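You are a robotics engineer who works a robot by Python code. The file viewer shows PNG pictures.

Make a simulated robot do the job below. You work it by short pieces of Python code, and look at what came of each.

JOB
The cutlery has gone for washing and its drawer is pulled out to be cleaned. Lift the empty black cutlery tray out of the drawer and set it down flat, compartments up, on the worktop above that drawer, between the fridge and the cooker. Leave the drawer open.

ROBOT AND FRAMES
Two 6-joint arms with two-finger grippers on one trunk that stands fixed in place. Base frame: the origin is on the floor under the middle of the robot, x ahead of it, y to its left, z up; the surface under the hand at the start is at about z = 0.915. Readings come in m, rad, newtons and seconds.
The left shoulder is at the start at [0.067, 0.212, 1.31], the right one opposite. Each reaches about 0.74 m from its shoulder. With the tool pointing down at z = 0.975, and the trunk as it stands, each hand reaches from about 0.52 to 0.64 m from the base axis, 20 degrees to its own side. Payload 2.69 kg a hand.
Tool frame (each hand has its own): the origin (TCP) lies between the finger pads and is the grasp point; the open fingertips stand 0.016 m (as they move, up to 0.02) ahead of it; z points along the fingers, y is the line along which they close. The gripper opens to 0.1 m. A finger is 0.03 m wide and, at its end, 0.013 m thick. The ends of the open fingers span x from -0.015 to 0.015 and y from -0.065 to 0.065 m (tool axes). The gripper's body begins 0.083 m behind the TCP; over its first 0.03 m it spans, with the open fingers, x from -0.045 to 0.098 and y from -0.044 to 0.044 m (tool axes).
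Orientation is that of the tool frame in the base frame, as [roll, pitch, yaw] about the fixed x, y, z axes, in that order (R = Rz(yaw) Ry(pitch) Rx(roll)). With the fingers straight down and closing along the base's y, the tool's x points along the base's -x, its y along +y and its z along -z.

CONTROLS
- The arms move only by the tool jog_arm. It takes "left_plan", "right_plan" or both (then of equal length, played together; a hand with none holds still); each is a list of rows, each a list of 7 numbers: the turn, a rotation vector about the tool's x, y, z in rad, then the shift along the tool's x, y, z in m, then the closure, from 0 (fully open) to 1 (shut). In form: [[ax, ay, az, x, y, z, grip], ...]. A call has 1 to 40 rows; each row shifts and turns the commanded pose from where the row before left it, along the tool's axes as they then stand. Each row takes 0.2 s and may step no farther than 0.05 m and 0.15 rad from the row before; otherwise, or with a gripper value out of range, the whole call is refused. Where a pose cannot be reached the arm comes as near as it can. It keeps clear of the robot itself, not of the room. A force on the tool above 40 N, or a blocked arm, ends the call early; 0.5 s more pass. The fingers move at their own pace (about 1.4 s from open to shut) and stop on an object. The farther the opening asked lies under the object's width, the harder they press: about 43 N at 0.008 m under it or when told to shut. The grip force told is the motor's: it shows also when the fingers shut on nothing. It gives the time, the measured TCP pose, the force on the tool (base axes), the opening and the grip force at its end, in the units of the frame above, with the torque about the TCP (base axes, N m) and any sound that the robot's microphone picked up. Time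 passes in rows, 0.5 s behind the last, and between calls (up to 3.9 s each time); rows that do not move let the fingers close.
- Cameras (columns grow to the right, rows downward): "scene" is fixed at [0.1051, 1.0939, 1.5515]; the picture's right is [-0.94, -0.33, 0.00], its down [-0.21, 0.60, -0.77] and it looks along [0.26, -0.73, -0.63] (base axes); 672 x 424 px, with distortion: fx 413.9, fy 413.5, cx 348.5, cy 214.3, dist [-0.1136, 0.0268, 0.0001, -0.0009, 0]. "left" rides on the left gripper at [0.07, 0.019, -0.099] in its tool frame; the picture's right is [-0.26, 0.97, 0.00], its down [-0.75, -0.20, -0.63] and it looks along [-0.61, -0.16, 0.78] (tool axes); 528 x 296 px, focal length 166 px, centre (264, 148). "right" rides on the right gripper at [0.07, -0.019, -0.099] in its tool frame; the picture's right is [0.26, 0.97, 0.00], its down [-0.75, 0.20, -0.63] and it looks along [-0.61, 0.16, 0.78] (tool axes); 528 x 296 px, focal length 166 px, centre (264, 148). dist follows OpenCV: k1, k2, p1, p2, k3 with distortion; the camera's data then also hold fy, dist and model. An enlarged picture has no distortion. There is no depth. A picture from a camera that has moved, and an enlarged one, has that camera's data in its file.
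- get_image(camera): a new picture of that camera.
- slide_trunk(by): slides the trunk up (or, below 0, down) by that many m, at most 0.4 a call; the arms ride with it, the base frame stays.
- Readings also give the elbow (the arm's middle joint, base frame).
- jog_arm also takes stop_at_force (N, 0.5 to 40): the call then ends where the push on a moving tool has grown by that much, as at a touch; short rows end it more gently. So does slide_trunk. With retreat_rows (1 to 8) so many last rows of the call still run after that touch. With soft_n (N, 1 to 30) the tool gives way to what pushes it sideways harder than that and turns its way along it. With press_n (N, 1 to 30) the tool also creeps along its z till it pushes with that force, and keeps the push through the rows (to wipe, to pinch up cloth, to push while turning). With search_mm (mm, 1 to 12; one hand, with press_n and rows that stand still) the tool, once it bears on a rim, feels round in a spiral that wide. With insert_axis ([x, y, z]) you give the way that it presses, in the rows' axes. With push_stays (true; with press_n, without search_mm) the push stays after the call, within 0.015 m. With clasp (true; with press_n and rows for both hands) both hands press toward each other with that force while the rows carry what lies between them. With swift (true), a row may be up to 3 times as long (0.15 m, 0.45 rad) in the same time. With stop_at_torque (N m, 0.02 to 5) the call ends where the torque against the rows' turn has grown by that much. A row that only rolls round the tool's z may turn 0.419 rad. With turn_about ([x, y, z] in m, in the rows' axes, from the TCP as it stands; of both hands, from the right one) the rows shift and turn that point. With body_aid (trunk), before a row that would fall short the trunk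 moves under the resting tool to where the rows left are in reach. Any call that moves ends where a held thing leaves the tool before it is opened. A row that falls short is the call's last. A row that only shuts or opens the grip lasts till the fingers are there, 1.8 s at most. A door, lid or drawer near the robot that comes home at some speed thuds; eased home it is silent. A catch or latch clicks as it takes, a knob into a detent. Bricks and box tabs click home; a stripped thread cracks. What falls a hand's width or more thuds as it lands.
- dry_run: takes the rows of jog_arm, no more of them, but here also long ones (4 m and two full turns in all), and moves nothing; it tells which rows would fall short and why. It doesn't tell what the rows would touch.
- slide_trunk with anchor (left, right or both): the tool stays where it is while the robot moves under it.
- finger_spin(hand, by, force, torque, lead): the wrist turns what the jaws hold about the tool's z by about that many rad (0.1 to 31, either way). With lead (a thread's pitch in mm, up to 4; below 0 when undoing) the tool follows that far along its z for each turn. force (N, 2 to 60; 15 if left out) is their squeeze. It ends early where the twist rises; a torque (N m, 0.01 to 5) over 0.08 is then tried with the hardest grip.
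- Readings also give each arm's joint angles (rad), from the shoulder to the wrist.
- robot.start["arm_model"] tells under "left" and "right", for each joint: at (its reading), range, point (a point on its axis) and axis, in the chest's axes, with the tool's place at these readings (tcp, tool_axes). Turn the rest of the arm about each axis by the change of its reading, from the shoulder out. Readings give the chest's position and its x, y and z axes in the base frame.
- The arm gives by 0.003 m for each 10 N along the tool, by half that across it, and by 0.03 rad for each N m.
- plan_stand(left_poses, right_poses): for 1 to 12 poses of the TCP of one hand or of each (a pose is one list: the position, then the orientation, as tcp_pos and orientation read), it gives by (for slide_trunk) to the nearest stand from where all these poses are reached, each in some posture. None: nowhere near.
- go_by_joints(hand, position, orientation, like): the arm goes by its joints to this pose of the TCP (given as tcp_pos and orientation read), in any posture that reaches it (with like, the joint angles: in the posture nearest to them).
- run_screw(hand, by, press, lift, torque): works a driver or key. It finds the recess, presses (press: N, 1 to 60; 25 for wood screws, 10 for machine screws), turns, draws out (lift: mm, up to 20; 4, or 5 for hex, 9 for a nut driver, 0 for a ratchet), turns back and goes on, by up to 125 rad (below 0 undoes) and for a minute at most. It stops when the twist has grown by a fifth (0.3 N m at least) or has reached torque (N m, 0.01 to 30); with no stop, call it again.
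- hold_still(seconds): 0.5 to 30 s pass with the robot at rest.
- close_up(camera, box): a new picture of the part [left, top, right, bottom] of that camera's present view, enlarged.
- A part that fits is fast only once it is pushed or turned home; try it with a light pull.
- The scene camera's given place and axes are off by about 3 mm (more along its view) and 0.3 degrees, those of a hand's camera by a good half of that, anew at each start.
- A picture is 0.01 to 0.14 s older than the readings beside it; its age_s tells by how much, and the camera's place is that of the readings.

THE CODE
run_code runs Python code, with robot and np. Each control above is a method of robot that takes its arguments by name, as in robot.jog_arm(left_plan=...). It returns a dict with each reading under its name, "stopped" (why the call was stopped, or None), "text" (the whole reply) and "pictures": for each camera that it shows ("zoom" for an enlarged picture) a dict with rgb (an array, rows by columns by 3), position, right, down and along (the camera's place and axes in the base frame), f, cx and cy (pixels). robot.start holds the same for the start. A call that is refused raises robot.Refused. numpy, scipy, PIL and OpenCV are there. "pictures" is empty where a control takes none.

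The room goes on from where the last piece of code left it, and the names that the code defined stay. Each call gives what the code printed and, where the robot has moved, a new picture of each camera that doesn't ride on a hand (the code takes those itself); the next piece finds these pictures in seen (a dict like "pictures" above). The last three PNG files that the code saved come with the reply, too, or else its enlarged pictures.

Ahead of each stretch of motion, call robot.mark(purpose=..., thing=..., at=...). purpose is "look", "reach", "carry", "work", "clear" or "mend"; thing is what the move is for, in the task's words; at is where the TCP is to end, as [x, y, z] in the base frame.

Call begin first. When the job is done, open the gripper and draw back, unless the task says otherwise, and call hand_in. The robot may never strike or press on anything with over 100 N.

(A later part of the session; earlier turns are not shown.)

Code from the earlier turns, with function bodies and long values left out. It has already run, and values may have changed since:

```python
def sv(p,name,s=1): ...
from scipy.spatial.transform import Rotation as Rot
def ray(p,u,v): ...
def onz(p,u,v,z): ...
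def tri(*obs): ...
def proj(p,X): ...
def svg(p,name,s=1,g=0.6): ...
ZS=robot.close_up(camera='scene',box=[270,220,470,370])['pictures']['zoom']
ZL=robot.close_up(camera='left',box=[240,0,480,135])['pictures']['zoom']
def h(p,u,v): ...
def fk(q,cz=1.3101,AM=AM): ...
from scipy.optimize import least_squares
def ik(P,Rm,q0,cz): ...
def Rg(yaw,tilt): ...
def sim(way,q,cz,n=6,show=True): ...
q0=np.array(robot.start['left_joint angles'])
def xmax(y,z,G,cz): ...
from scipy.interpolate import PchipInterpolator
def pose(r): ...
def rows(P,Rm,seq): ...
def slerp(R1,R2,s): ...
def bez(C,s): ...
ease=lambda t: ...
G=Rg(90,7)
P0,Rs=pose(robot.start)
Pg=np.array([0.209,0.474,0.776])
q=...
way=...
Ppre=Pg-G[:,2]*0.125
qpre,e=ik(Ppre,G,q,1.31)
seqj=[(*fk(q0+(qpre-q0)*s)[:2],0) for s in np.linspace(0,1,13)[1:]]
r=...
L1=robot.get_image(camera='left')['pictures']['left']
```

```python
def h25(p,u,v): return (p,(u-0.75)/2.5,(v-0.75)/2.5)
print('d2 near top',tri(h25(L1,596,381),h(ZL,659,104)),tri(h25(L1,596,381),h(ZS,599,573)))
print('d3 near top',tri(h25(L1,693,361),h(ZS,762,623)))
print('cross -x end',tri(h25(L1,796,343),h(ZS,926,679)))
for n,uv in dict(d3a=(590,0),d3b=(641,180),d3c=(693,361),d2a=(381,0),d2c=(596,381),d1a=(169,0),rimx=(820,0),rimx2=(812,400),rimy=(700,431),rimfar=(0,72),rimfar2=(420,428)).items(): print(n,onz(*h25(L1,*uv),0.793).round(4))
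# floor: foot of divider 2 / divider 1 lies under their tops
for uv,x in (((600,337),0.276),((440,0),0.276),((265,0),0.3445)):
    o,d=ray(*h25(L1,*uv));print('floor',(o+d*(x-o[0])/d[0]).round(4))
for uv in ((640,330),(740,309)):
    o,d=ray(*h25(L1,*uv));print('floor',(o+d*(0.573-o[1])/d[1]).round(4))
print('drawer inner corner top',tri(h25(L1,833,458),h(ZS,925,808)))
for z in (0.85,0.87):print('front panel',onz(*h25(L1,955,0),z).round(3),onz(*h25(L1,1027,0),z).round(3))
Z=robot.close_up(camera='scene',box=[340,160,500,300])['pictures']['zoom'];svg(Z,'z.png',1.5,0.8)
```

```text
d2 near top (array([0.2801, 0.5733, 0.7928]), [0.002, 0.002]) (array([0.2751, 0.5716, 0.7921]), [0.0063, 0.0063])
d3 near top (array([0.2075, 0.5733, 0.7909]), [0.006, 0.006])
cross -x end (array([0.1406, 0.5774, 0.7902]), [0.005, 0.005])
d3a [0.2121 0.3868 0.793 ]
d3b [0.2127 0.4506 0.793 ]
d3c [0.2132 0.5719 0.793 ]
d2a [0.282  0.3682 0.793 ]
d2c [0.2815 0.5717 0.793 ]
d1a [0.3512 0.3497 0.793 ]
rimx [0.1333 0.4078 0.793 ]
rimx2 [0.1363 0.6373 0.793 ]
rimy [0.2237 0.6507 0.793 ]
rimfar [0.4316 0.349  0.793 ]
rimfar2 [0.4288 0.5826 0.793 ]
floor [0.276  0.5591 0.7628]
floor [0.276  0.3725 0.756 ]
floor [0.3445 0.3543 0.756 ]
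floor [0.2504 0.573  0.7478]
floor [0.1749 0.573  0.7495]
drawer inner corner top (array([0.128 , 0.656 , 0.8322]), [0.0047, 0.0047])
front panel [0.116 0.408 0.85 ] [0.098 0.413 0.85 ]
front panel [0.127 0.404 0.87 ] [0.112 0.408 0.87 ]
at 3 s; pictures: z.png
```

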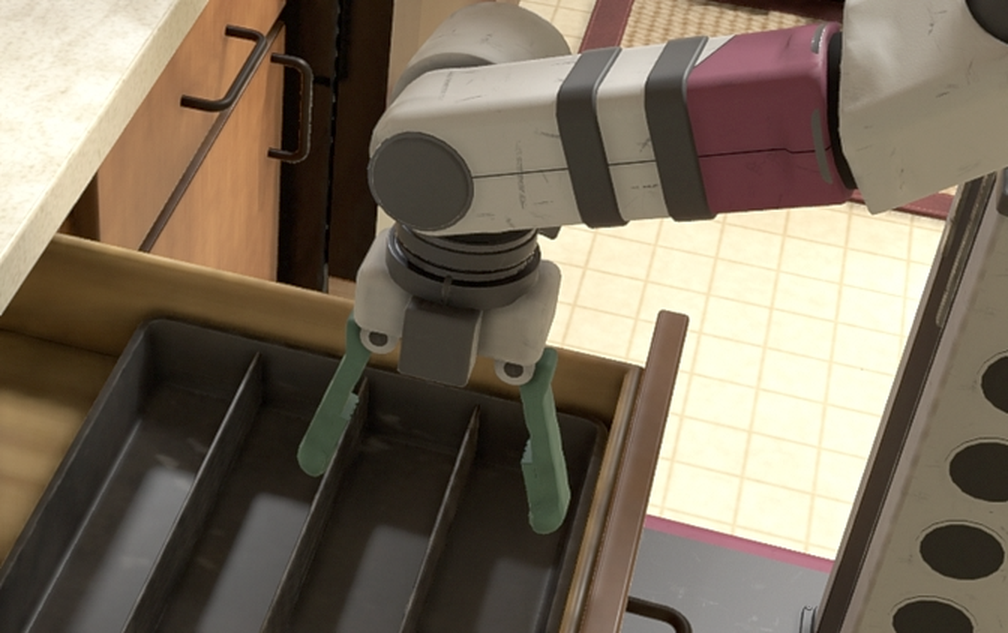

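```python
Pc,Rc=Ppre.copy(),G.copy()
G=Rg(89.7,7);Pg=np.array([0.2125,0.474,0.776])
N=10
seq=[(Pc+(Pg-Pc)*ease(k/N),slerp(Rc,G,ease(k/N)),0.65) for k in range(1,N+1)]+[(Pg,G,1.0)]
robot.mark(purpose='reach',thing='black cutlery tray',at=[float(v) for v in Pg])
r=robot.jog_arm(left_plan=rows(Pc,Rc,seq));print(r['text'])
Pc,Rc=Pg.copy(),G.copy()
L2=robot.get_image(camera='left')['pictures']['left'];svg(L2,'l.png',2.5)
Z2=robot.close_up(camera='scene',box=[270,220,470,370])['pictures']['zoom'];svg(Z2,'z.png',1.5,0.7)
```

```text
time: 6.2
left_tcp_pos: [0.2116, 0.474, 0.7754]
left_orientation: [-3.14, 0.118, -1.576]
left_ft_force: [-0.5, -0.1, -0.1]
left_wrist_torque: [0.0, 0.0, 0.05]
left_opening: 0.0044
left_grasp_force: 40.9
left_joint angles: [-0.3, 0.792, 0.0, 1.258, -2.367, 1.038, -1.859]
left_elbow: [0.0151, 0.4148, 1.1113]
right_tcp_pos: [0.5174, 0.0889, 1.17]
right_orientation: [3.14, 0.0, 3.141]
right_ft_force: [0.7, -0.1, 0.1]
right_wrist_torque: [-0.02, -0.01, 0.0]
right_opening: 0.1003
right_grasp_force: 0.0
right_joint angles: [1.602, -0.15, 0.0, 0.443, -2.843, 1.894, -2.574]
right_elbow: [0.3448, -0.0759, 1.3271]
left joints allow a turn about the tool's z of: [1.047, -4.712]
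trunk travel left (down, up): [-0.868, 0.072]
chest position: [-0.0, 0.0012, 1.3101]
chest axes: [[1.0, 0.0, -0.0001], [0.0, 1.0, -0.0003], [0.0001, 0.0003, 1.0]]
at 6 s; pictures: scene, l.png, z.png
```

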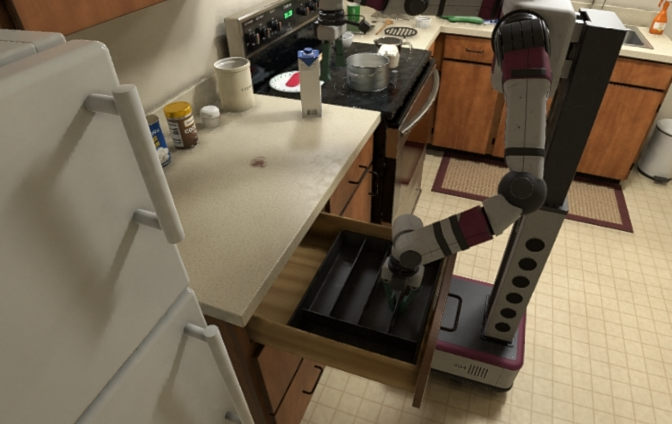

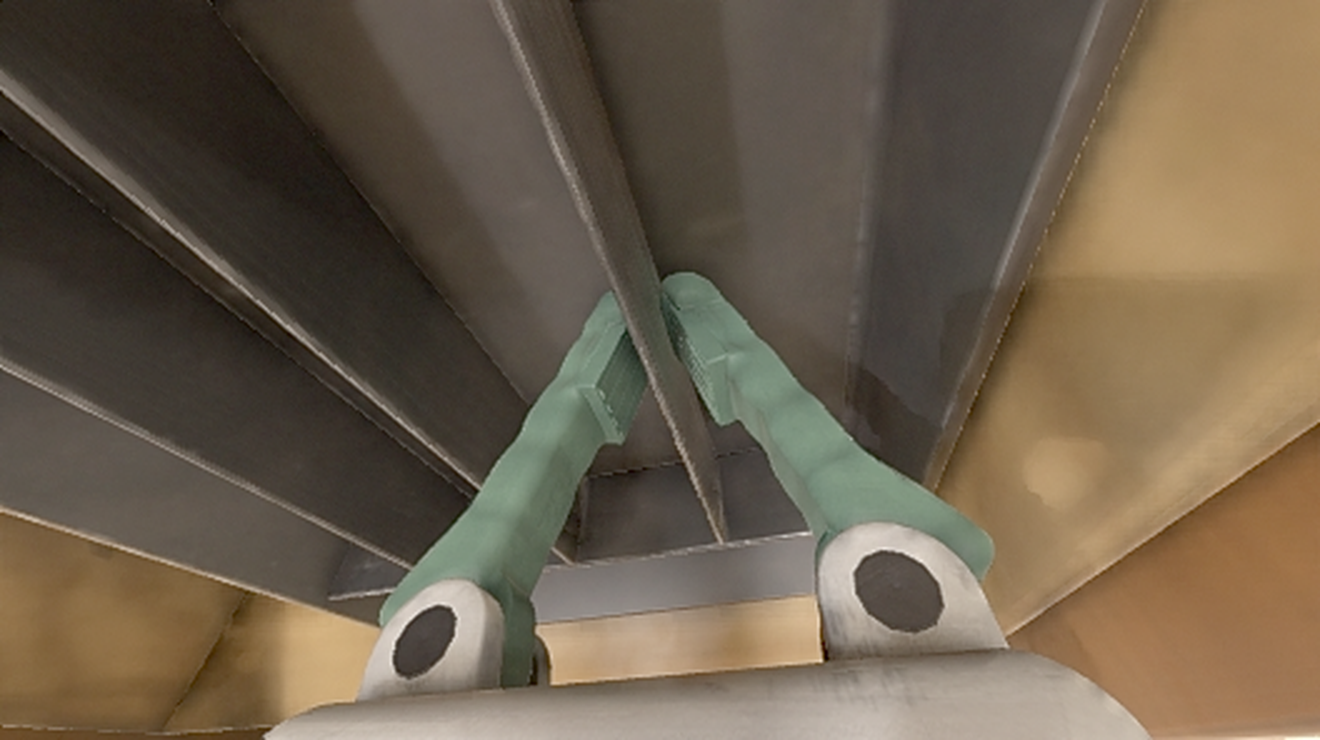

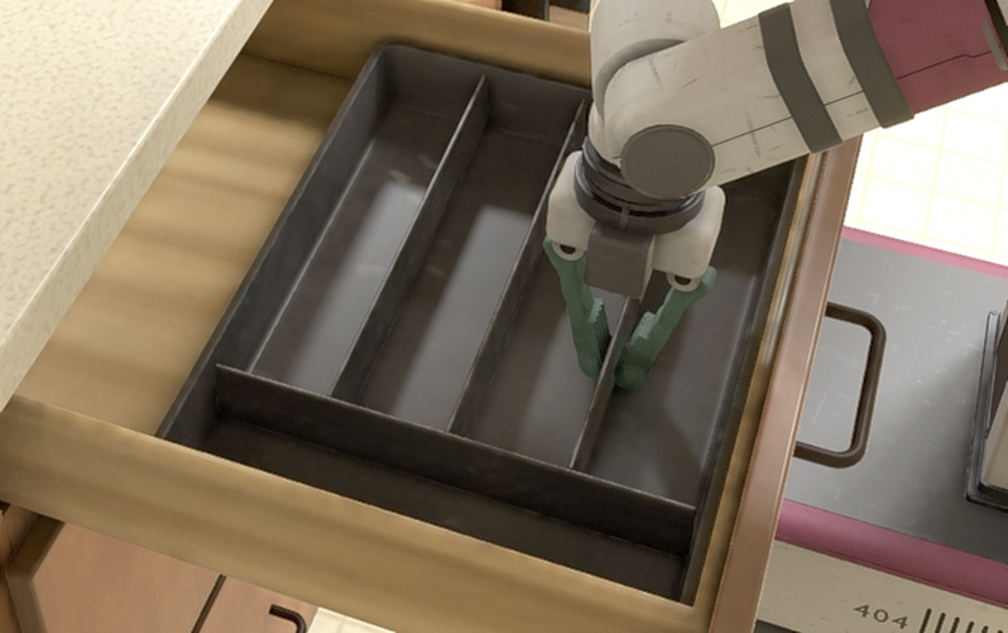

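```python
robot.mark(purpose='carry',thing='black cutlery tray',at=[0.565,0.44,0.946])
P2=Pg+np.array([0.005,0,0.045]);N=6
seq=[(Pc+(P2-Pc)*ease(k/N),G,1.0) for k in range(1,N+1)]
r=robot.jog_arm(left_plan=rows(Pc,Rc,seq));print(r['text'])
Pc=P2
L3=robot.get_image(camera='left')['pictures']['left'];svg(L3,'l.png',2.5)
Z3=robot.close_up(camera='scene',box=[270,220,470,370])['pictures']['zoom'];svg(Z3,'z.png',1.5,0.7)
```

```text
time: 7.8
left_tcp_pos: [0.216, 0.4743, 0.8196]
left_orientation: [3.135, 0.116, -1.582]
left_ft_force: [0.0, -0.5, -4.5]
left_wrist_torque: [-0.11, 0.25, -0.16]
left_opening: 0.005
left_grasp_force: 40.9
left_joint angles: [-0.351, 0.911, 0.0, 1.442, -2.299, 1.143, -1.752]
left_elbow: [0.0107, 0.437, 1.1387]
right_tcp_pos: [0.5163, 0.0893, 1.1706]
right_orientation: [3.14, 0.0, 3.141]
right_ft_force: [-0.8, -0.6, -0.7]
right_wrist_torque: [0.03, 0.0, -0.01]
right_opening: 0.1003
right_grasp_force: 0.1
right_joint angles: [1.602, -0.15, 0.0, 0.443, -2.843, 1.894, -2.574]
right_elbow: [0.3448, -0.0759, 1.3271]
left joints allow a turn about the tool's z of: [1.222, -4.712]
trunk travel left (down, up): [-0.868, 0.072]
chest position: [0.0003, 0.0016, 1.3101]
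chest axes: [[1.0, -0.0001, -0.0004], [0.0001, 1.0, -0.0006], [0.0004, 0.0006, 1.0]]
at 8 s; pictures: scene, l.png, z.png
```

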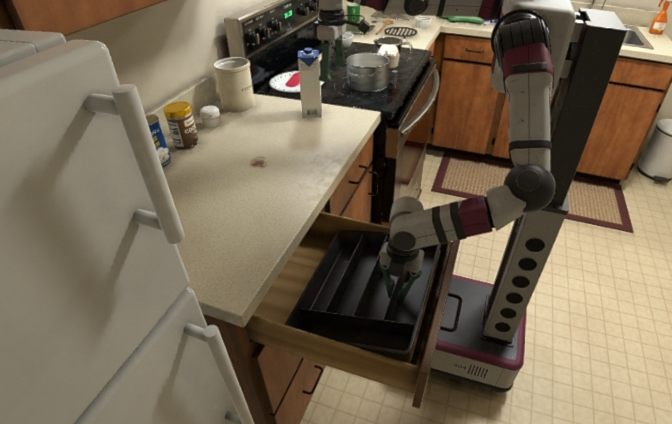

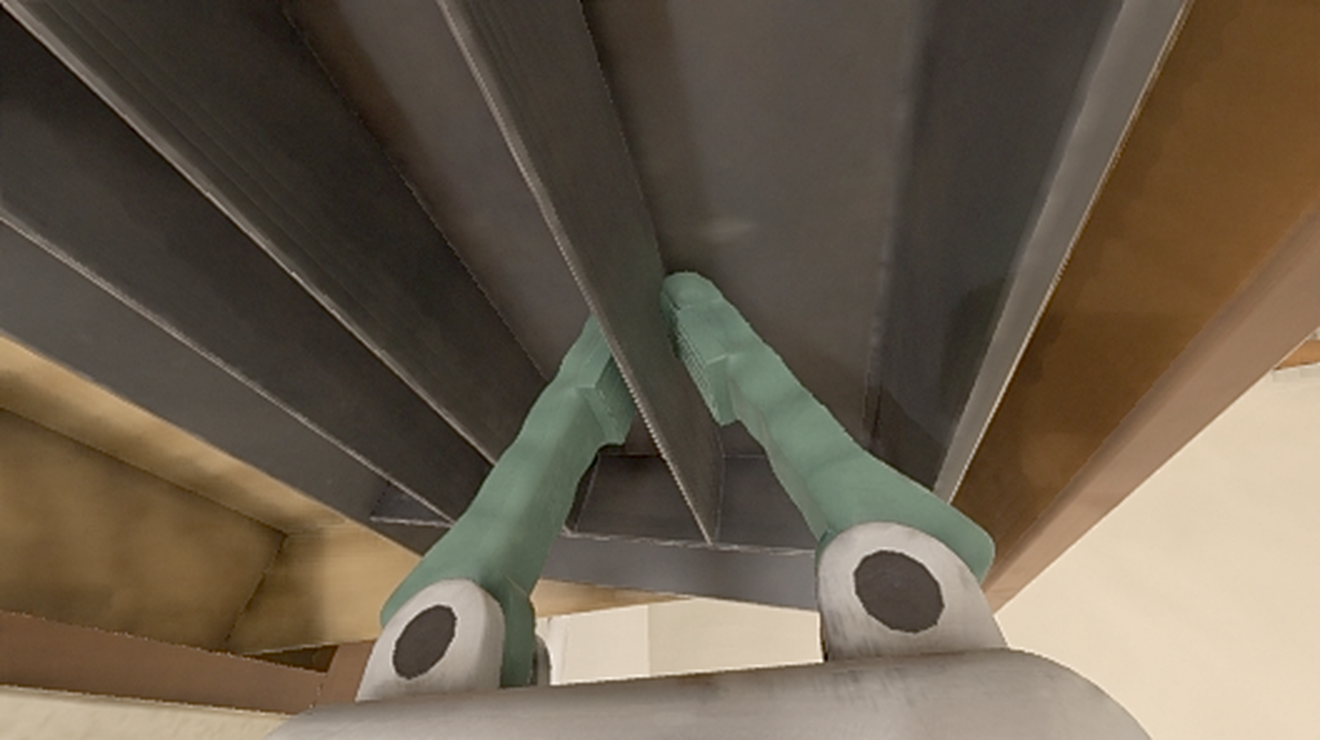

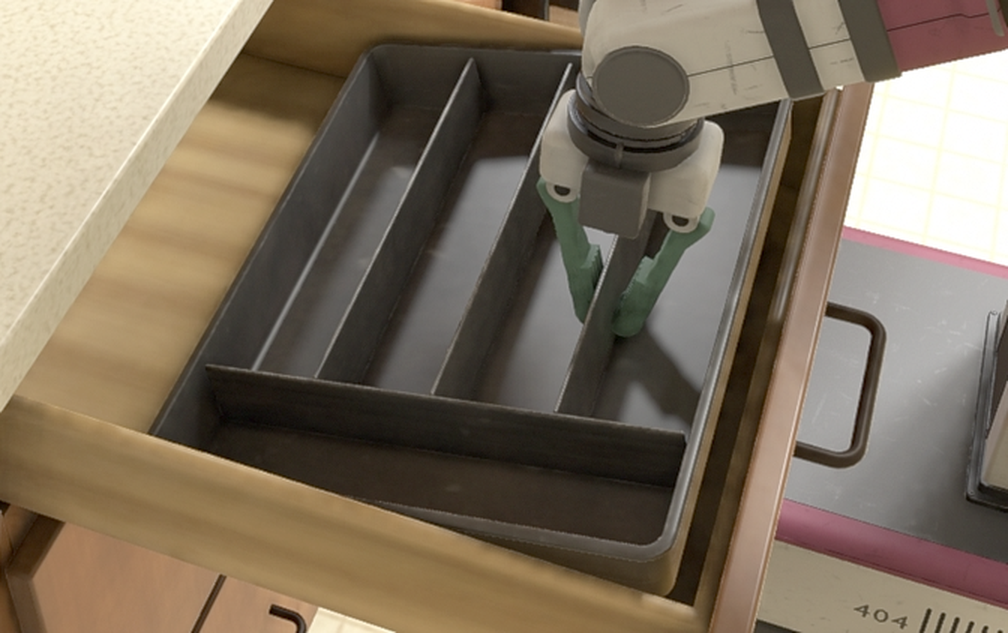

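```python
def h15(p,u,v): return (p,(u-0.25)/1.5,(v-0.25)/1.5)
MS=dict(d1f=onz(*h(ZS,645,101),0.793),d2f=onz(*h(ZS,779,133),0.793),d3f=onz(*h(ZS,918,167),0.793),cp=onz(*h(ZS,290,487),0.793),d1n=onz(*h(ZS,441,527),0.793),d2n=onz(*h(ZS,599,573),0.793),d3n=onz(*h(ZS,762,623),0.793),cm=onz(*h(ZS,926,679),0.793))
ML=dict(cp=onz(*h25(L2,330,598),0.793),d2n=onz(*h25(L2,573,564),0.793),d3n=onz(*h25(L2,723,543),0.793))
print(ML)
piv=np.array([0.212,0.474,0.76])
def fit(obs,x0=np.zeros(6)):
    def f(x):
        Rm=Rot.from_rotvec(x[:3]).as_matrix()
        return np.concatenate([(proj(o[0],Rm@(X-piv)+piv+x[3:])[0]-o[1:]) for X,o in obs])
    s=least_squares(f,x0);x=s.x;Rm=Rot.from_rotvec(x[:3]).as_matrix()
    print('rot deg',np.degrees(x[:3]).round(2),'shift',x[3:].round(4),'rms',np.sqrt(np.mean(s.fun**2)).round(2))
    for c in ([0.145,0.305,0.745],[0.145,0.643,0.745],[0.415,0.305,0.745],[0.415,0.643,0.745],[0.425,0.474,0.797],[0.136,0.474,0.797]): print(c,(Rm@(np.array(c)-piv)+piv+x[3:]).round(4))
    return x
obs=[(MS[k],h15(Z3,*uv)) for k,uv in dict(d1f=(471,58),d2f=(570,64),cp=(207,365),d1n=(316,377),d2n=(432,394),d3n=(556,411),cm=(684,434)).items()]
obs+=[(ML[k],h25(L3,*uv)) for k,uv in dict(cp=(372,518),d2n=(568,532),d3n=(709,542)).items()]
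x3=fit(obs)
Z=robot.close_up(camera='scene',box=[370,255,430,310])['pictures']['zoom'];svg(Z,'z.png',1.5,0.6)
Z=robot.close_up(camera='left',box=[210,95,330,195])['pictures']['zoom'];svg(Z,'z2.png',2,0.6)
```

```text
{'cp': array([0.41969262, 0.57678727, 0.793     ]), 'd2n': array([0.28272467, 0.57480448, 0.793     ]), 'd3n': array([0.21264612, 0.57377686, 0.793     ])}
rot deg [ 0.2  12.61  0.34] shift [0.0034 0.0021 0.0436] rms 0.49
[0.145, 0.305, 0.745] [0.1476 0.3067 0.8029]
[0.145, 0.643, 0.745] [0.1458 0.6447 0.8043]
[0.415, 0.305, 0.745] [0.4111 0.3084 0.744 ]
[0.415, 0.643, 0.745] [0.4092 0.6464 0.7453]
[0.425, 0.474, 0.797] [0.4313 0.4773 0.7932]
[0.136, 0.474, 0.797] [0.1493 0.4755 0.8563]
at 8 s; pictures: z.png, z2.png
```

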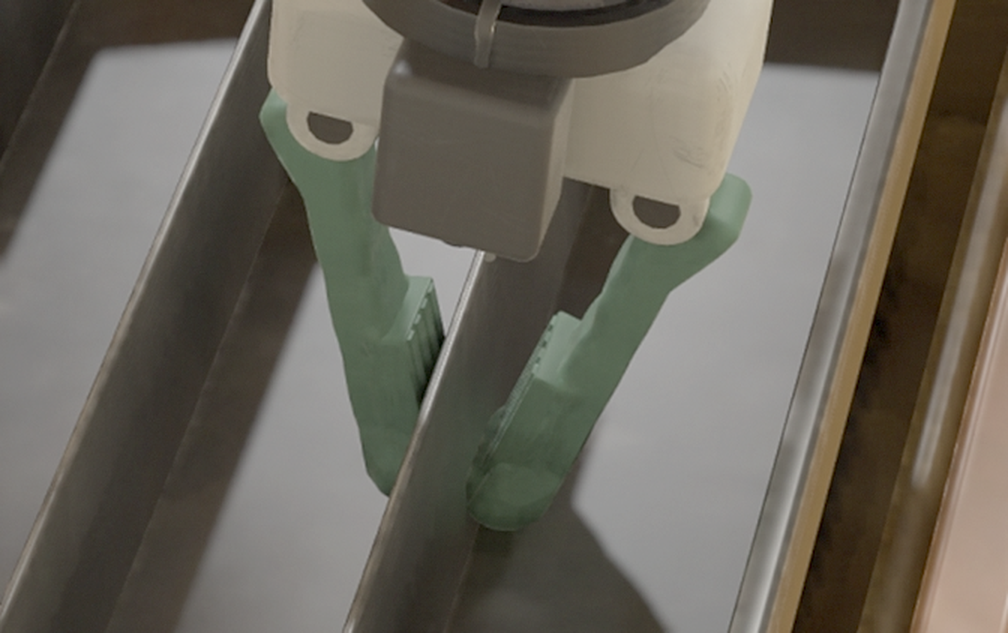

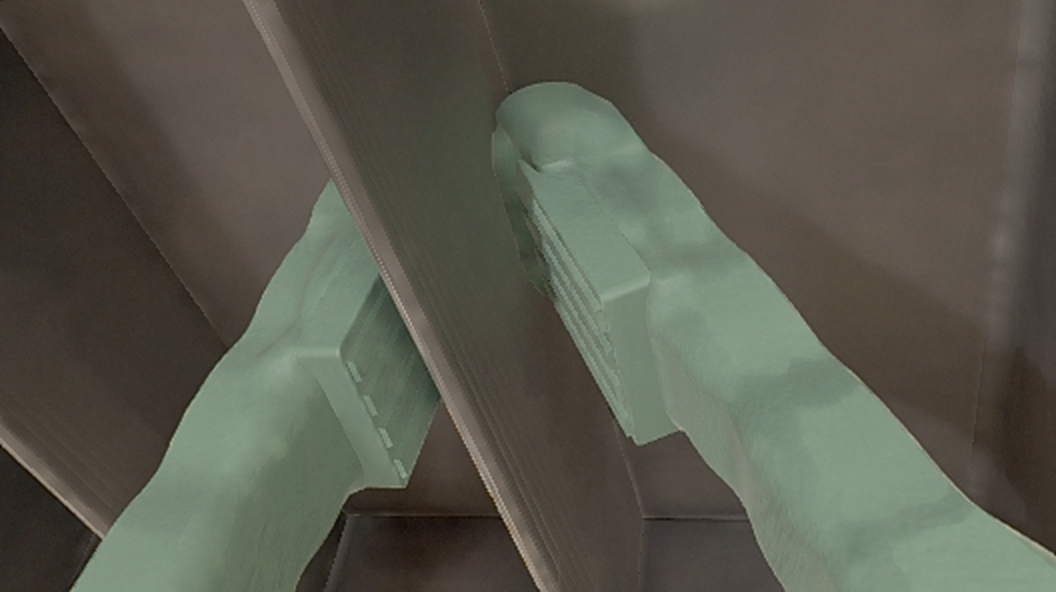

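```python
# pad angle from the hand picture: inner edges of the pads on the camera side (tool x = +0.015)
Pm,Rm_=pose(r)
def tool_pt(p,u,v,x):
    o,d=ray(*h(p,u,v));o=Rm_.T@(o-Pm);d=Rm_.T@d;return (o+d*(x-o[0])/d[0]).round(4)
for uv,x in (((341,355),0.014),((405,485),-0.014),((603,301),0.014),((635,443),-0.014),((520,162),0.014),((496,112),0.012)): print(uv,tool_pt(Z,*uv,x))
def Gp(a): return Rot.from_euler('y',-a,degrees=True).as_matrix()@G
def tcp(pv,a): return np.array(pv)-Gp(a)[:,2]*0.016
qn=np.array(r['left_joint angles'])
for cz in (1.31,1.34,1.37):
  for a in (16,21):
    print(cz,a)
    sim([(tcp(p,a).round(3),Gp(a)) for p in ([0.225,0.476,0.86],[0.23,0.476,0.92],[0.235,0.476,0.95],[0.26,0.476,0.97],[0.35,0.47,0.975],[0.47,0.465,0.97],[0.585,0.46,0.96],[0.585,0.46,0.93])],qn,cz)
```

```text
(341, 355) [ 0.014  -0.0116 -0.0289]
(405, 485) [-0.014  -0.015  -0.0207]
(603, 301) [ 0.014   0.0138 -0.0289]
(635, 443) [-0.014   0.0128 -0.0207]
(520, 162) [ 0.014   0.0066 -0.0008]
(496, 112) [0.012  0.0032 0.0168]
1.31 16
   [0.221 0.474 0.875] [-0.61  1.12  0.    1.69 -2.17  0.76 -1.55] err 0.0000 margin 0.55 elbow [-0.03  0.47  1.21]
   [0.226 0.474 0.935] [-0.73  1.44  0.    1.85 -2.06  0.67 -1.3 ] err 0.0000 margin 0.42 elbow [-0.    0.49  1.29]
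   [0.231 0.474 0.965] [-0.84  1.69  0.    1.9  -2.    0.52 -1.13] err 0.0000 margin 0.31 elbow [0.03 0.5  1.35]
   [0.256 0.474 0.985] [-0.8   1.78  0.    1.88 -1.88  0.52 -1.15] err 0.0000 margin 0.32 elbow [0.06 0.5  1.36]
   [0.346 0.468 0.99 ] [-0.2   1.32  0.    1.72 -2.    1.15 -1.43] err 0.0000 margin 0.48 elbow [0.06 0.49 1.24]
   [0.466 0.463 0.985] [ 0.31  0.97  0.    1.31 -2.3   1.43 -1.68] err 0.0000 margin 0.57 elbow [0.17 0.44 1.17]
   [0.581 0.458 0.975] [ 0.83  0.75  0.    0.51 -2.56  1.22 -1.98] err 0.0000 margin 0.30 elbow [0.29 0.38 1.21]
   [0.581 0.458 0.945] [ 0.88  0.71  0.    0.29 -2.56  1.06 -2.06] err 0.0000 margin 0.25 elbow [0.31 0.36 1.21]
1.31 21
   [0.219 0.474 0.875] [-0.66  1.12  0.    1.69 -2.18  0.62 -1.54] err 0.0000 margin 0.49 elbow [-0.04  0.46  1.21]
   [0.224 0.474 0.935] [-0.8   1.46  0.    1.87 -2.15  0.53 -1.2 ] err 0.0000 margin 0.35 elbow [-0.01  0.49  1.3 ]
   [0.229 0.474 0.965] [-0.91  1.75  0.    1.95 -2.23  0.39 -0.85] err 0.0000 margin 0.24 elbow [0.04 0.5  1.36]
   [0.254 0.474 0.985] [-0.91  1.89  0.    1.94 -2.15  0.34 -0.79] err 0.0000 margin 0.24 elbow [0.08 0.49 1.38]
   [0.344 0.468 0.99 ] [-0.29  1.37  0.    1.76 -2.    0.99 -1.37] err 0.0000 margin 0.37 elbow [0.05 0.5  1.25]
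   [0.464 0.463 0.985] [ 0.24  1.    0.    1.38 -2.26  1.32 -1.64] err 0.0000 margin 0.61 elbow [0.15 0.45 1.17]
   [0.579 0.458 0.975] [ 0.71  0.76  0.    0.7  -2.5   1.19 -1.92] err 0.0000 margin 0.36 elbow [0.27 0.39 1.18]
   [0.579 0.458 0.945] [ 0.73  0.73  0.    0.56 -2.5   1.08 -1.98] err 0.0000 margin 0.36 elbow [0.28 0.38 1.18]
1.34 16
   [0.221 0.474 0.875] [-0.55  1.    0.    1.58 -2.21  0.76 -1.66] err 0.0000 margin 0.58 elbow [-0.03  0.45  1.2 ]
   [0.226 0.474 0.935] [-0.65  1.26  0.    1.77 -2.12  0.75 -1.43] err 0.0000 margin 0.50 elbow [-0.02  0.48  1.27]
   [0.231 0.474 0.965] [-0.7   1.43  0.    1.84 -2.06  0.69 -1.32] err 0.0000 margin 0.45 elbow [-0.    0.49  1.31]
   [0.256 0.474 0.985] [-0.64  1.49  0.    1.84 -1.99  0.74 -1.31] err 0.0000 margin 0.46 elbow [0.02 0.5  1.32]
   [0.346 0.468 0.99 ] [-0.18  1.21  0.    1.67 -2.09  1.16 -1.48] err 0.0000 margin 0.60 elbow [0.06 0.48 1.24]
   [0.466 0.463 0.985] [ 0.3   0.91  0.    1.25 -2.34  1.36 -1.72] err 0.0000 margin 0.52 elbow [0.17 0.43 1.18]
   [0.581 0.458 0.975] [ 0.88  0.71  0.    0.29 -2.56  1.06 -2.06] err 0.0000 margin 0.25 elbow [0.31 0.36 1.24]
   [0.581 0.458 0.945] [ 0.93  0.68  0.    0.07 -2.54  0.89 -2.15] err 0.0071 margin 0.04 elbow [0.32 0.35 1.25]
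1.34 21
   [0.219 0.474 0.875] [-0.6   0.99  0.    1.58 -2.19  0.62 -1.68] err 0.0000 margin 0.55 elbow [-0.04  0.45  1.21]
   [0.224 0.474 0.935] [-0.71  1.26  0.    1.78 -2.16  0.6  -1.39] err 0.0000 margin 0.44 elbow [-0.03  0.48  1.28]
   [0.229 0.474 0.965] [-0.77  1.45  0.    1.86 -2.14  0.55 -1.22] err 0.0000 margin 0.38 elbow [-0.01  0.49  1.32]
   [0.254 0.474 0.985] [-0.72  1.52  0.    1.87 -2.07  0.58 -1.21] err 0.0000 margin 0.39 elbow [0.01 0.5  1.34]
   [0.344 0.468 0.99 ] [-0.27  1.24  0.    1.71 -2.09  1.01 -1.43] err 0.0000 margin 0.51 elbow [0.05 0.49 1.25]
   [0.464 0.463 0.985] [ 0.22  0.94  0.    1.32 -2.3   1.26 -1.68] err 0.0000 margin 0.56 elbow [0.15 0.44 1.18]
   [0.579 0.458 0.975] [ 0.73  0.73  0.    0.56 -2.5   1.08 -1.98] err 0.0000 margin 0.36 elbow [0.28 0.38 1.21]
   [0.579 0.458 0.945] [ 0.78  0.69  0.    0.33 -2.49  0.92 -2.08] err 0.0000 margin 0.30 elbow [0.29 0.36 1.22]
1.37 16
   [0.221 0.474 0.875] [-0.5   0.9   0.    1.46 -2.23  0.73 -1.77] err 0.0000 margin 0.58 elbow [-0.03  0.43  1.21]
   [0.226 0.474 0.935] [-0.59  1.12  0.    1.68 -2.17  0.78 -1.55] err 0.0000 margin 0.56 elbow [-0.03  0.47  1.26]
   [0.231 0.474 0.965] [-0.63  1.25  0.    1.76 -2.12  0.77 -1.44] err 0.0000 margin 0.53 elbow [-0.02  0.48  1.3 ]
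   [0.256 0.474 0.985] [-0.56  1.3   0.    1.77 -2.08  0.83 -1.41] err 0.0000 margin 0.54 elbow [0.   0.49 1.31]
   [0.346 0.468 0.99 ] [-0.17  1.11  0.    1.61 -2.16  1.14 -1.54] err 0.0000 margin 0.66 elbow [0.06 0.47 1.24]
   [0.466 0.463 0.985] [ 0.29  0.86  0.    1.18 -2.38  1.29 -1.76] err 0.0000 margin 0.48 elbow [0.17 0.42 1.2 ]
   [0.581 0.458 0.975] [ 0.93  0.68  0.    0.07 -2.54  0.89 -2.15] err 0.0071 margin 0.04 elbow [0.32 0.35 1.28]
   [0.581 0.458 0.945] [ 0.88  0.65  0.    0.07 -2.52  0.81 -2.16] err 0.0183 margin 0.03 elbow [0.31 0.35 1.26]
1.37 21
   [0.219 0.474 0.875] [-0.55  0.88  0.    1.45 -2.18  0.6  -1.83] err 0.0000 margin 0.58 elbow [-0.04  0.43  1.21]
   [0.224 0.474 0.935] [-0.65  1.11  0.    1.68 -2.18  0.64 -1.54] err 0.0000 margin 0.51 elbow [-0.04  0.46  1.27]
   [0.229 0.474 0.965] [-0.69  1.26  0.    1.78 -2.16  0.62 -1.4 ] err 0.0000 margin 0.46 elbow [-0.03  0.48  1.3 ]
   [0.254 0.474 0.985] [-0.63  1.32  0.    1.79 -2.12  0.68 -1.36] err 0.0000 margin 0.47 elbow [-0.01  0.49  1.31]
   [0.344 0.468 0.99 ] [-0.25  1.13  0.    1.65 -2.16  1.   -1.5 ] err 0.0000 margin 0.59 elbow [0.04 0.47 1.25]
   [0.464 0.463 0.985] [ 0.22  0.87  0.    1.24 -2.34  1.19 -1.73] err 0.0000 margin 0.52 elbow [0.15 0.43 1.2 ]
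   [0.579 0.458 0.975] [ 0.78  0.69  0.    0.33 -2.49  0.92 -2.08] err 0.0000 margin 0.30 elbow [0.29 0.36 1.25]
   [0.579 0.458 0.945] [ 0.86  0.65  0.    0.05 -2.42  0.73 -2.23] err 0.0073 margin 0.01 elbow [0.31 0.35 1.26]
at 8 s; pictures: none, as the robot has not moved
```

```python
pv0=Pc+G[:,2]*0.016;pv1=np.array([0.222,0.476,0.86]);N=9
seq=[(tcp(pv0+(pv1-pv0)*ease(k/N),15*ease(k/N)),Gp(15*ease(k/N)),1.0) for k in range(1,N+1)]
pl=rows(Pc,Rc,seq);d=robot.dry_run(left_plan=pl)['text'];print(d)
assert 'every row' in d
r=robot.jog_arm(left_plan=pl);print(r['text'])
Pc,Rc=seq[-1][:2]
print('cmd',Pc,np.degrees(Rot.from_matrix(pose(r)[1]@Rc.T).as_rotvec()))
L4=robot.get_image(camera='left')['pictures']['left'];svg(L4,'l.png',2.5)
Z4=robot.close_up(camera='scene',box=[265,185,475,365])['pictures']['zoom'];svg(Z4,'z.png',2,0.6)
```

```text
every row is in reach
time: 10.5
left_tcp_pos: [0.2177, 0.4737, 0.8752]
left_orientation: [-2.884, 0.116, -1.546]
left_ft_force: [0.1, 0.3, -3.8]
left_wrist_torque: [0.01, 0.27, 0.03]
left_opening: 0.0051
left_grasp_force: 41.4
left_joint angles: [-0.609, 1.131, 0.0, 1.689, -2.159, 0.778, -1.552]
left_elbow: [-0.0269, 0.4654, 1.2078]
right_tcp_pos: [0.5165, 0.0895, 1.1704]
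right_orientation: [3.14, 0.0, 3.139]
right_ft_force: [0.0, 0.2, -0.5]
right_wrist_torque: [0.05, 0.02, 0.0]
right_opening: 0.1003
right_grasp_force: 0.1
right_joint angles: [1.602, -0.15, 0.0, 0.443, -2.843, 1.895, -2.573]
right_elbow: [0.3464, -0.0758, 1.3272]
left joints allow a turn about the tool's z of: [1.396, -4.538]
trunk travel left (down, up): [-0.868, 0.072]
chest position: [0.0001, 0.0009, 1.31]
chest axes: [[1.0, -0.0001, -0.0005], [0.0001, 1.0, -0.0009], [0.0005, 0.0009, 1.0]]
cmd [0.21788976 0.47405009 0.87533962] [-0.20010021  0.30678871 -0.07089084]
at 11 s; pictures: scene, l.png, z.png
```

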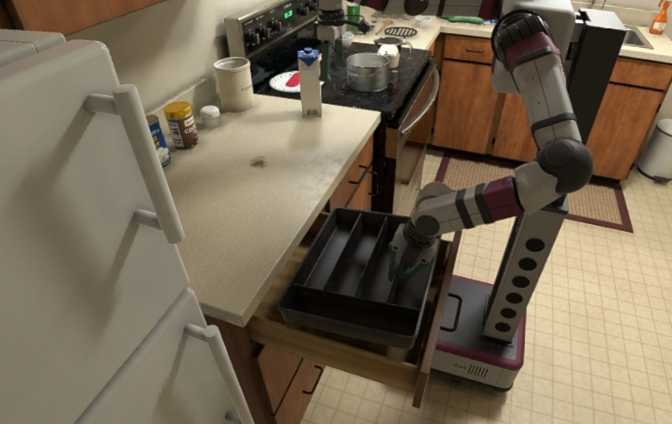

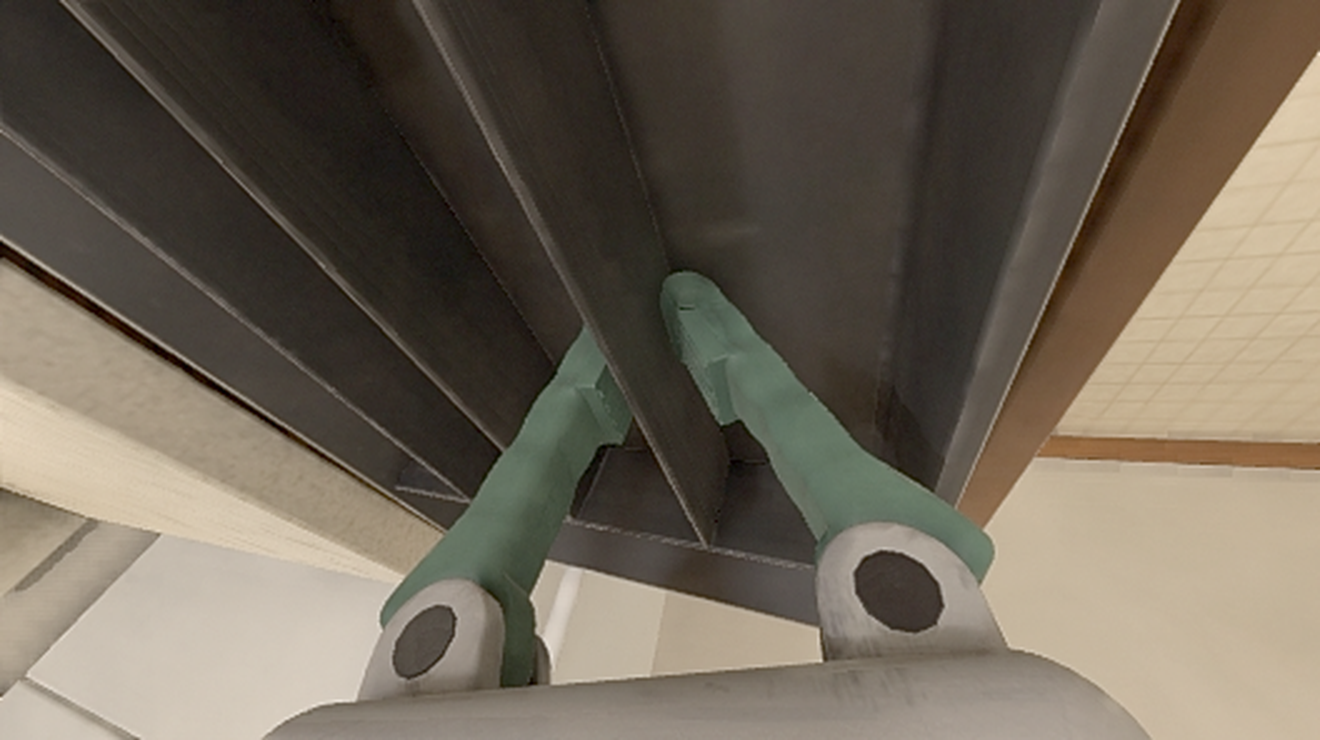

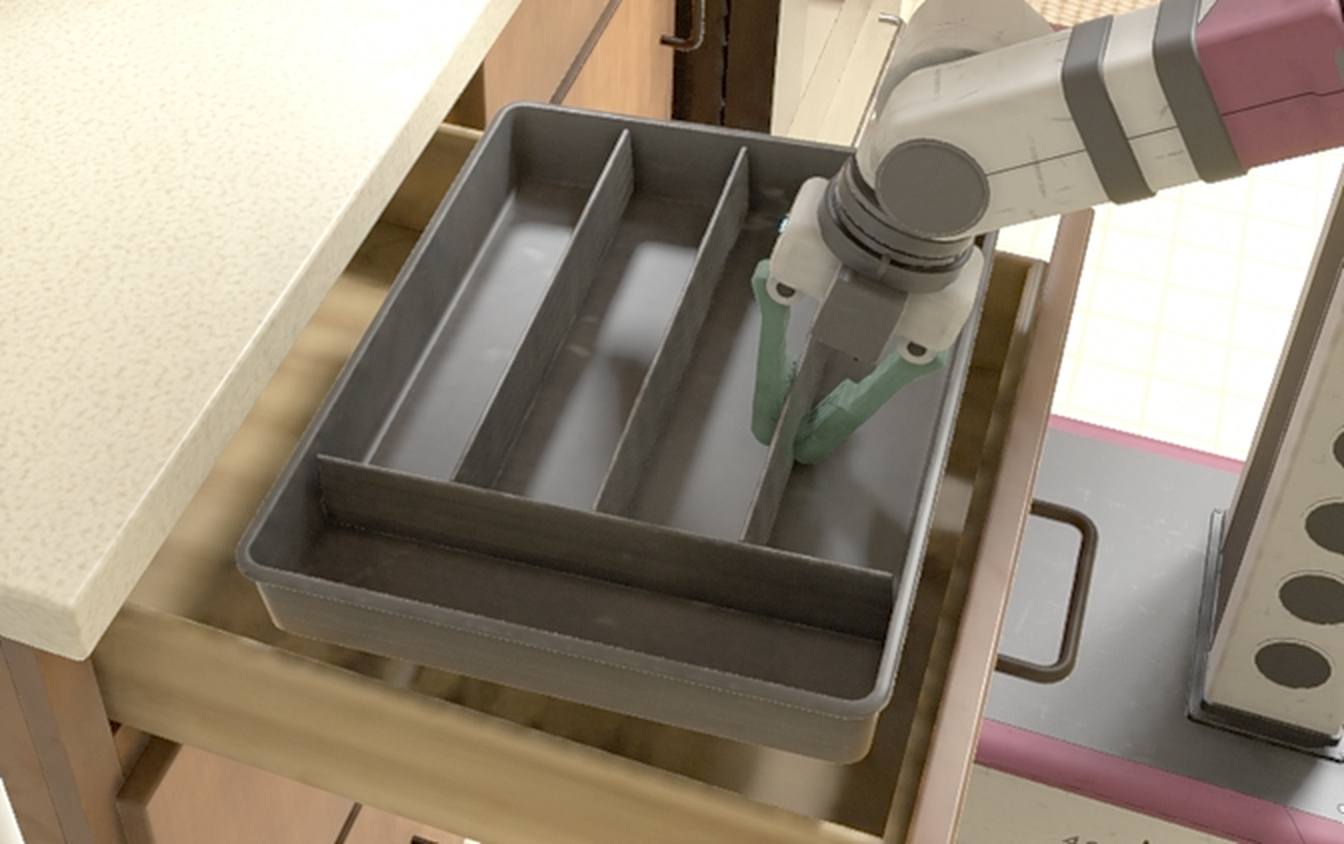

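```python
obs=[(MS[k],h(Z4,*uv)) for k,uv in dict(d1f=(626,129),d2f=(744,147),cp=(318,456),d1n=(451,480),d2n=(594,509),d3n=(742,540),cm=(893,574)).items()]
obs2=[(ML[k],h25(L4,*uv)) for k,uv in dict(cp=(396,487),d2n=(568,518),d3n=(706,547)).items()]
x4=fit(obs+obs2)
print('rim far (scene)',onz(*h(Z4,240,548),0.885),onz(*h(Z4,492,118),0.885),'counter',onz(*h(Z4,75,603),0.913),onz(*h(Z4,492,0),0.913))
```

```text
rot deg [0.95 4.37 1.47] shift [0.0087 0.0018 0.1004] rms 0.7
[0.145, 0.305, 0.745] [0.157  0.3053 0.8476]
[0.145, 0.643, 0.745] [0.1485 0.6432 0.8535]
[0.415, 0.305, 0.745] [0.4261 0.3124 0.8271]
[0.415, 0.643, 0.745] [0.4177 0.6502 0.833 ]
[0.425, 0.474, 0.797] [0.4358 0.4808 0.8811]
[0.136, 0.474, 0.797] [0.1478 0.4732 0.9031]
rim far (scene) [0.41728533 0.64586022 0.885     ] [0.42258597 0.32919848 0.885     ] counter [0.45476415 0.71231991 0.913     ] [0.44908033 0.25942638 0.913     ]
at 11 s; pictures: none, as the robot has not moved
```

```python
Rl=Rot.from_rotvec(np.radians([0.8,4.2,1.2])).as_matrix().T@Rc
W=np.array([pv1,[0.221,0.476,0.90],[0.226,0.476,0.93],[0.25,0.475,0.953],[0.31,0.473,0.966],[0.42,0.468,0.968],[0.53,0.462,0.963],[0.572,0.46,0.952],[0.58,0.46,0.940]])
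sa=np.r_[0,np.cumsum(np.linalg.norm(np.diff(W,axis=0),axis=1))];sp=PchipInterpolator(sa/sa[-1],W)
N=24;seq=[]
for k in range(1,N+1):
    s=ease(k/N);Rk=slerp(Rc,Rl,min(1,s/0.16));seq.append((sp(s)-Rk[:,2]*0.016,Rk,1.0))
q=np.array(r['left_joint angles'])
for P,Rk,g in seq:
    q,e=ik(P,Rk,q,1.31);print(P.round(3),q.round(2),round(e,4))
print(ik(seq[-1][0]-[0,0,0.015],Rl,q,1.31))
pl=rows(Pc,Rc,seq);print(robot.dry_run(left_plan=pl+rows(seq[-1][0],Rl,[(seq[-1][0]-[0,0,0.02],Rl,1)]))['text'])
```

```text
[0.218 0.474 0.877] [-0.61  1.14  0.    1.7  -2.16  0.77 -1.54] 0.0
[0.217 0.474 0.883] [-0.63  1.16  0.    1.71 -2.15  0.76 -1.52] 0.0
[0.217 0.474 0.892] [-0.66  1.21  0.    1.74 -2.13  0.73 -1.49] 0.0
[0.216 0.474 0.905] [-0.7   1.28  0.    1.78 -2.11  0.68 -1.44] 0.0
[0.216 0.474 0.921] [-0.75  1.37  0.    1.82 -2.08  0.61 -1.37] 0.0
[0.219 0.474 0.94 ] [-0.82  1.51  0.    1.86 -2.06  0.51 -1.27] 0.0
[0.23  0.474 0.958] [-0.86  1.64  0.    1.88 -2.03  0.45 -1.16] 0.0
[0.251 0.473 0.97 ] [-0.8   1.67  0.    1.88 -1.96  0.49 -1.2 ] 0.0
[0.276 0.472 0.977] [-0.66  1.6   0.    1.85 -1.91  0.63 -1.29] 0.0
[0.304 0.471 0.981] [-0.49  1.49  0.    1.8  -1.92  0.81 -1.37] 0.0
[0.332 0.47  0.982] [-0.33  1.37  0.    1.74 -1.96  0.97 -1.43] 0.0
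[0.361 0.469 0.983] [-0.18  1.27  0.    1.67 -2.01  1.1  -1.49] 0.0
[0.39  0.468 0.983] [-0.04  1.18  0.    1.59 -2.07  1.2  -1.54] 0.0
[0.419 0.466 0.983] [ 0.08  1.1   0.    1.5  -2.14  1.28 -1.6 ] 0.0
[0.446 0.465 0.983] [ 0.19  1.03  0.    1.41 -2.2   1.32 -1.65] 0.0
[0.472 0.463 0.982] [ 0.29  0.97  0.    1.3  -2.26  1.35 -1.71] 0.0
[0.496 0.462 0.98 ] [ 0.38  0.92  0.    1.19 -2.32  1.35 -1.76] 0.0
[0.518 0.461 0.979] [ 0.47  0.87  0.    1.08 -2.37  1.34 -1.81] 0.0
[0.537 0.46  0.976] [ 0.55  0.83  0.    0.96 -2.41  1.31 -1.85] 0.0
[0.554 0.459 0.973] [ 0.62  0.8   0.    0.84 -2.45  1.27 -1.9 ] 0.0
[0.565 0.458 0.968] [ 0.68  0.78  0.    0.73 -2.47  1.23 -1.94] 0.0
[0.571 0.458 0.962] [ 0.71  0.76  0.    0.66 -2.48  1.19 -1.97] 0.0
[0.574 0.458 0.957] [ 0.73  0.75  0.    0.6  -2.49  1.16 -1.99] 0.0
[0.575 0.458 0.955] [ 0.74  0.75  0.    0.58 -2.49  1.15 -2.  ] 0.0
(array([ 0.75048645,  0.7260495 ,  0.        ,  0.49783037, -2.48854029,
        1.08210141, -2.03371861]), np.float64(9.796601584727948e-10))
every row is in reach
at 11 s; pictures: scene
```

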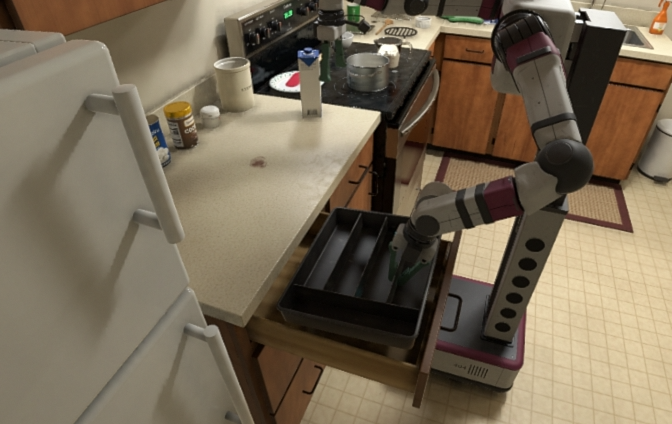

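```python
robot.mark(purpose='carry',thing='black cutlery tray',at=[0.575,0.458,0.944])
r=robot.jog_arm(left_plan=pl);print(r['stopped'],r['text'][:420])
Pc,Rc=seq[-1][:2]
if r['stopped'] is None and np.linalg.norm(pose(r)[0]-Pc)<0.005:
    sq=[(Pc-[0,0,dz],Rl,1.0) for dz in (0.003,0.006,0.008,0.010,0.0115,0.013,0.0145)]
    r=robot.jog_arm(left_plan=rows(Pc,Rc,sq),stop_at_force=4.0);print(r['stopped'],r['text'])
L5=robot.get_image(camera='left')['pictures']['left'];svg(L5,'l.png',2.5)
Z5=robot.close_up(camera='scene',box=[130,140,370,330])['pictures']['zoom'];svg(Z5,'z.png',2,0.7)
```

```text
None time: 16.3
left_tcp_pos: [0.5738, 0.4586, 0.9549]
left_orientation: [-2.808, 0.105, -1.558]
left_ft_force: [1.0, 0.3, -4.3]
left_wrist_torque: [0.02, 0.3, -0.04]
left_opening: 0.0051
left_grasp_force: 41.5
left_joint angles: [0.726, 0.749, 0.0, 0.607, -2.491, 1.162, -1.988]
left_elbow: [0.2754, 0.3801, 1.1832]
right_tcp_pos: [0.5172, 0.0898, 1.1701]
right_orientation: [3.14, -0.001, 3.141]
right_ft_force: [-0.3, 0.2,
None time: 18.0
left_tcp_pos: [0.5738, 0.4585, 0.9429]
left_orientation: [-2.813, 0.097, -1.558]
left_ft_force: [1.6, 1.4, -0.2]
left_wrist_torque: [-0.25, 0.54, 0.01]
left_opening: 0.0051
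left_grasp_force: 41.7
left_joint angles: [0.742, 0.735, 0.0, 0.522, -2.484, 1.107, -2.026]
left_elbow: [0.2813, 0.3795, 1.1873]
right_tcp_pos: [0.5168, 0.0894, 1.1704]
right_orientation: [3.14, 0.0, 3.141]
right_ft_force: [0.7, 0.1, -0.6]
right_wrist_torque: [0.0, -0.03, 0.03]
right_opening: 0.1003
right_grasp_force: 0.0
right_joint angles: [1.602, -0.15, 0.0, 0.443, -2.843, 1.894, -2.574]
right_elbow: [0.3468, -0.0768, 1.3268]
left joints allow a turn about the tool's z of: [0.873, -4.887]
trunk travel left (down, up): [-0.868, 0.072]
chest position: [0.0009, -0.0005, 1.3103]
chest axes: [[1.0, 0.0, -0.0007], [0.0, 1.0, -0.0005], [0.0007, 0.0005, 1.0]]
at 18 s; pictures: scene, l.png, z.png
```

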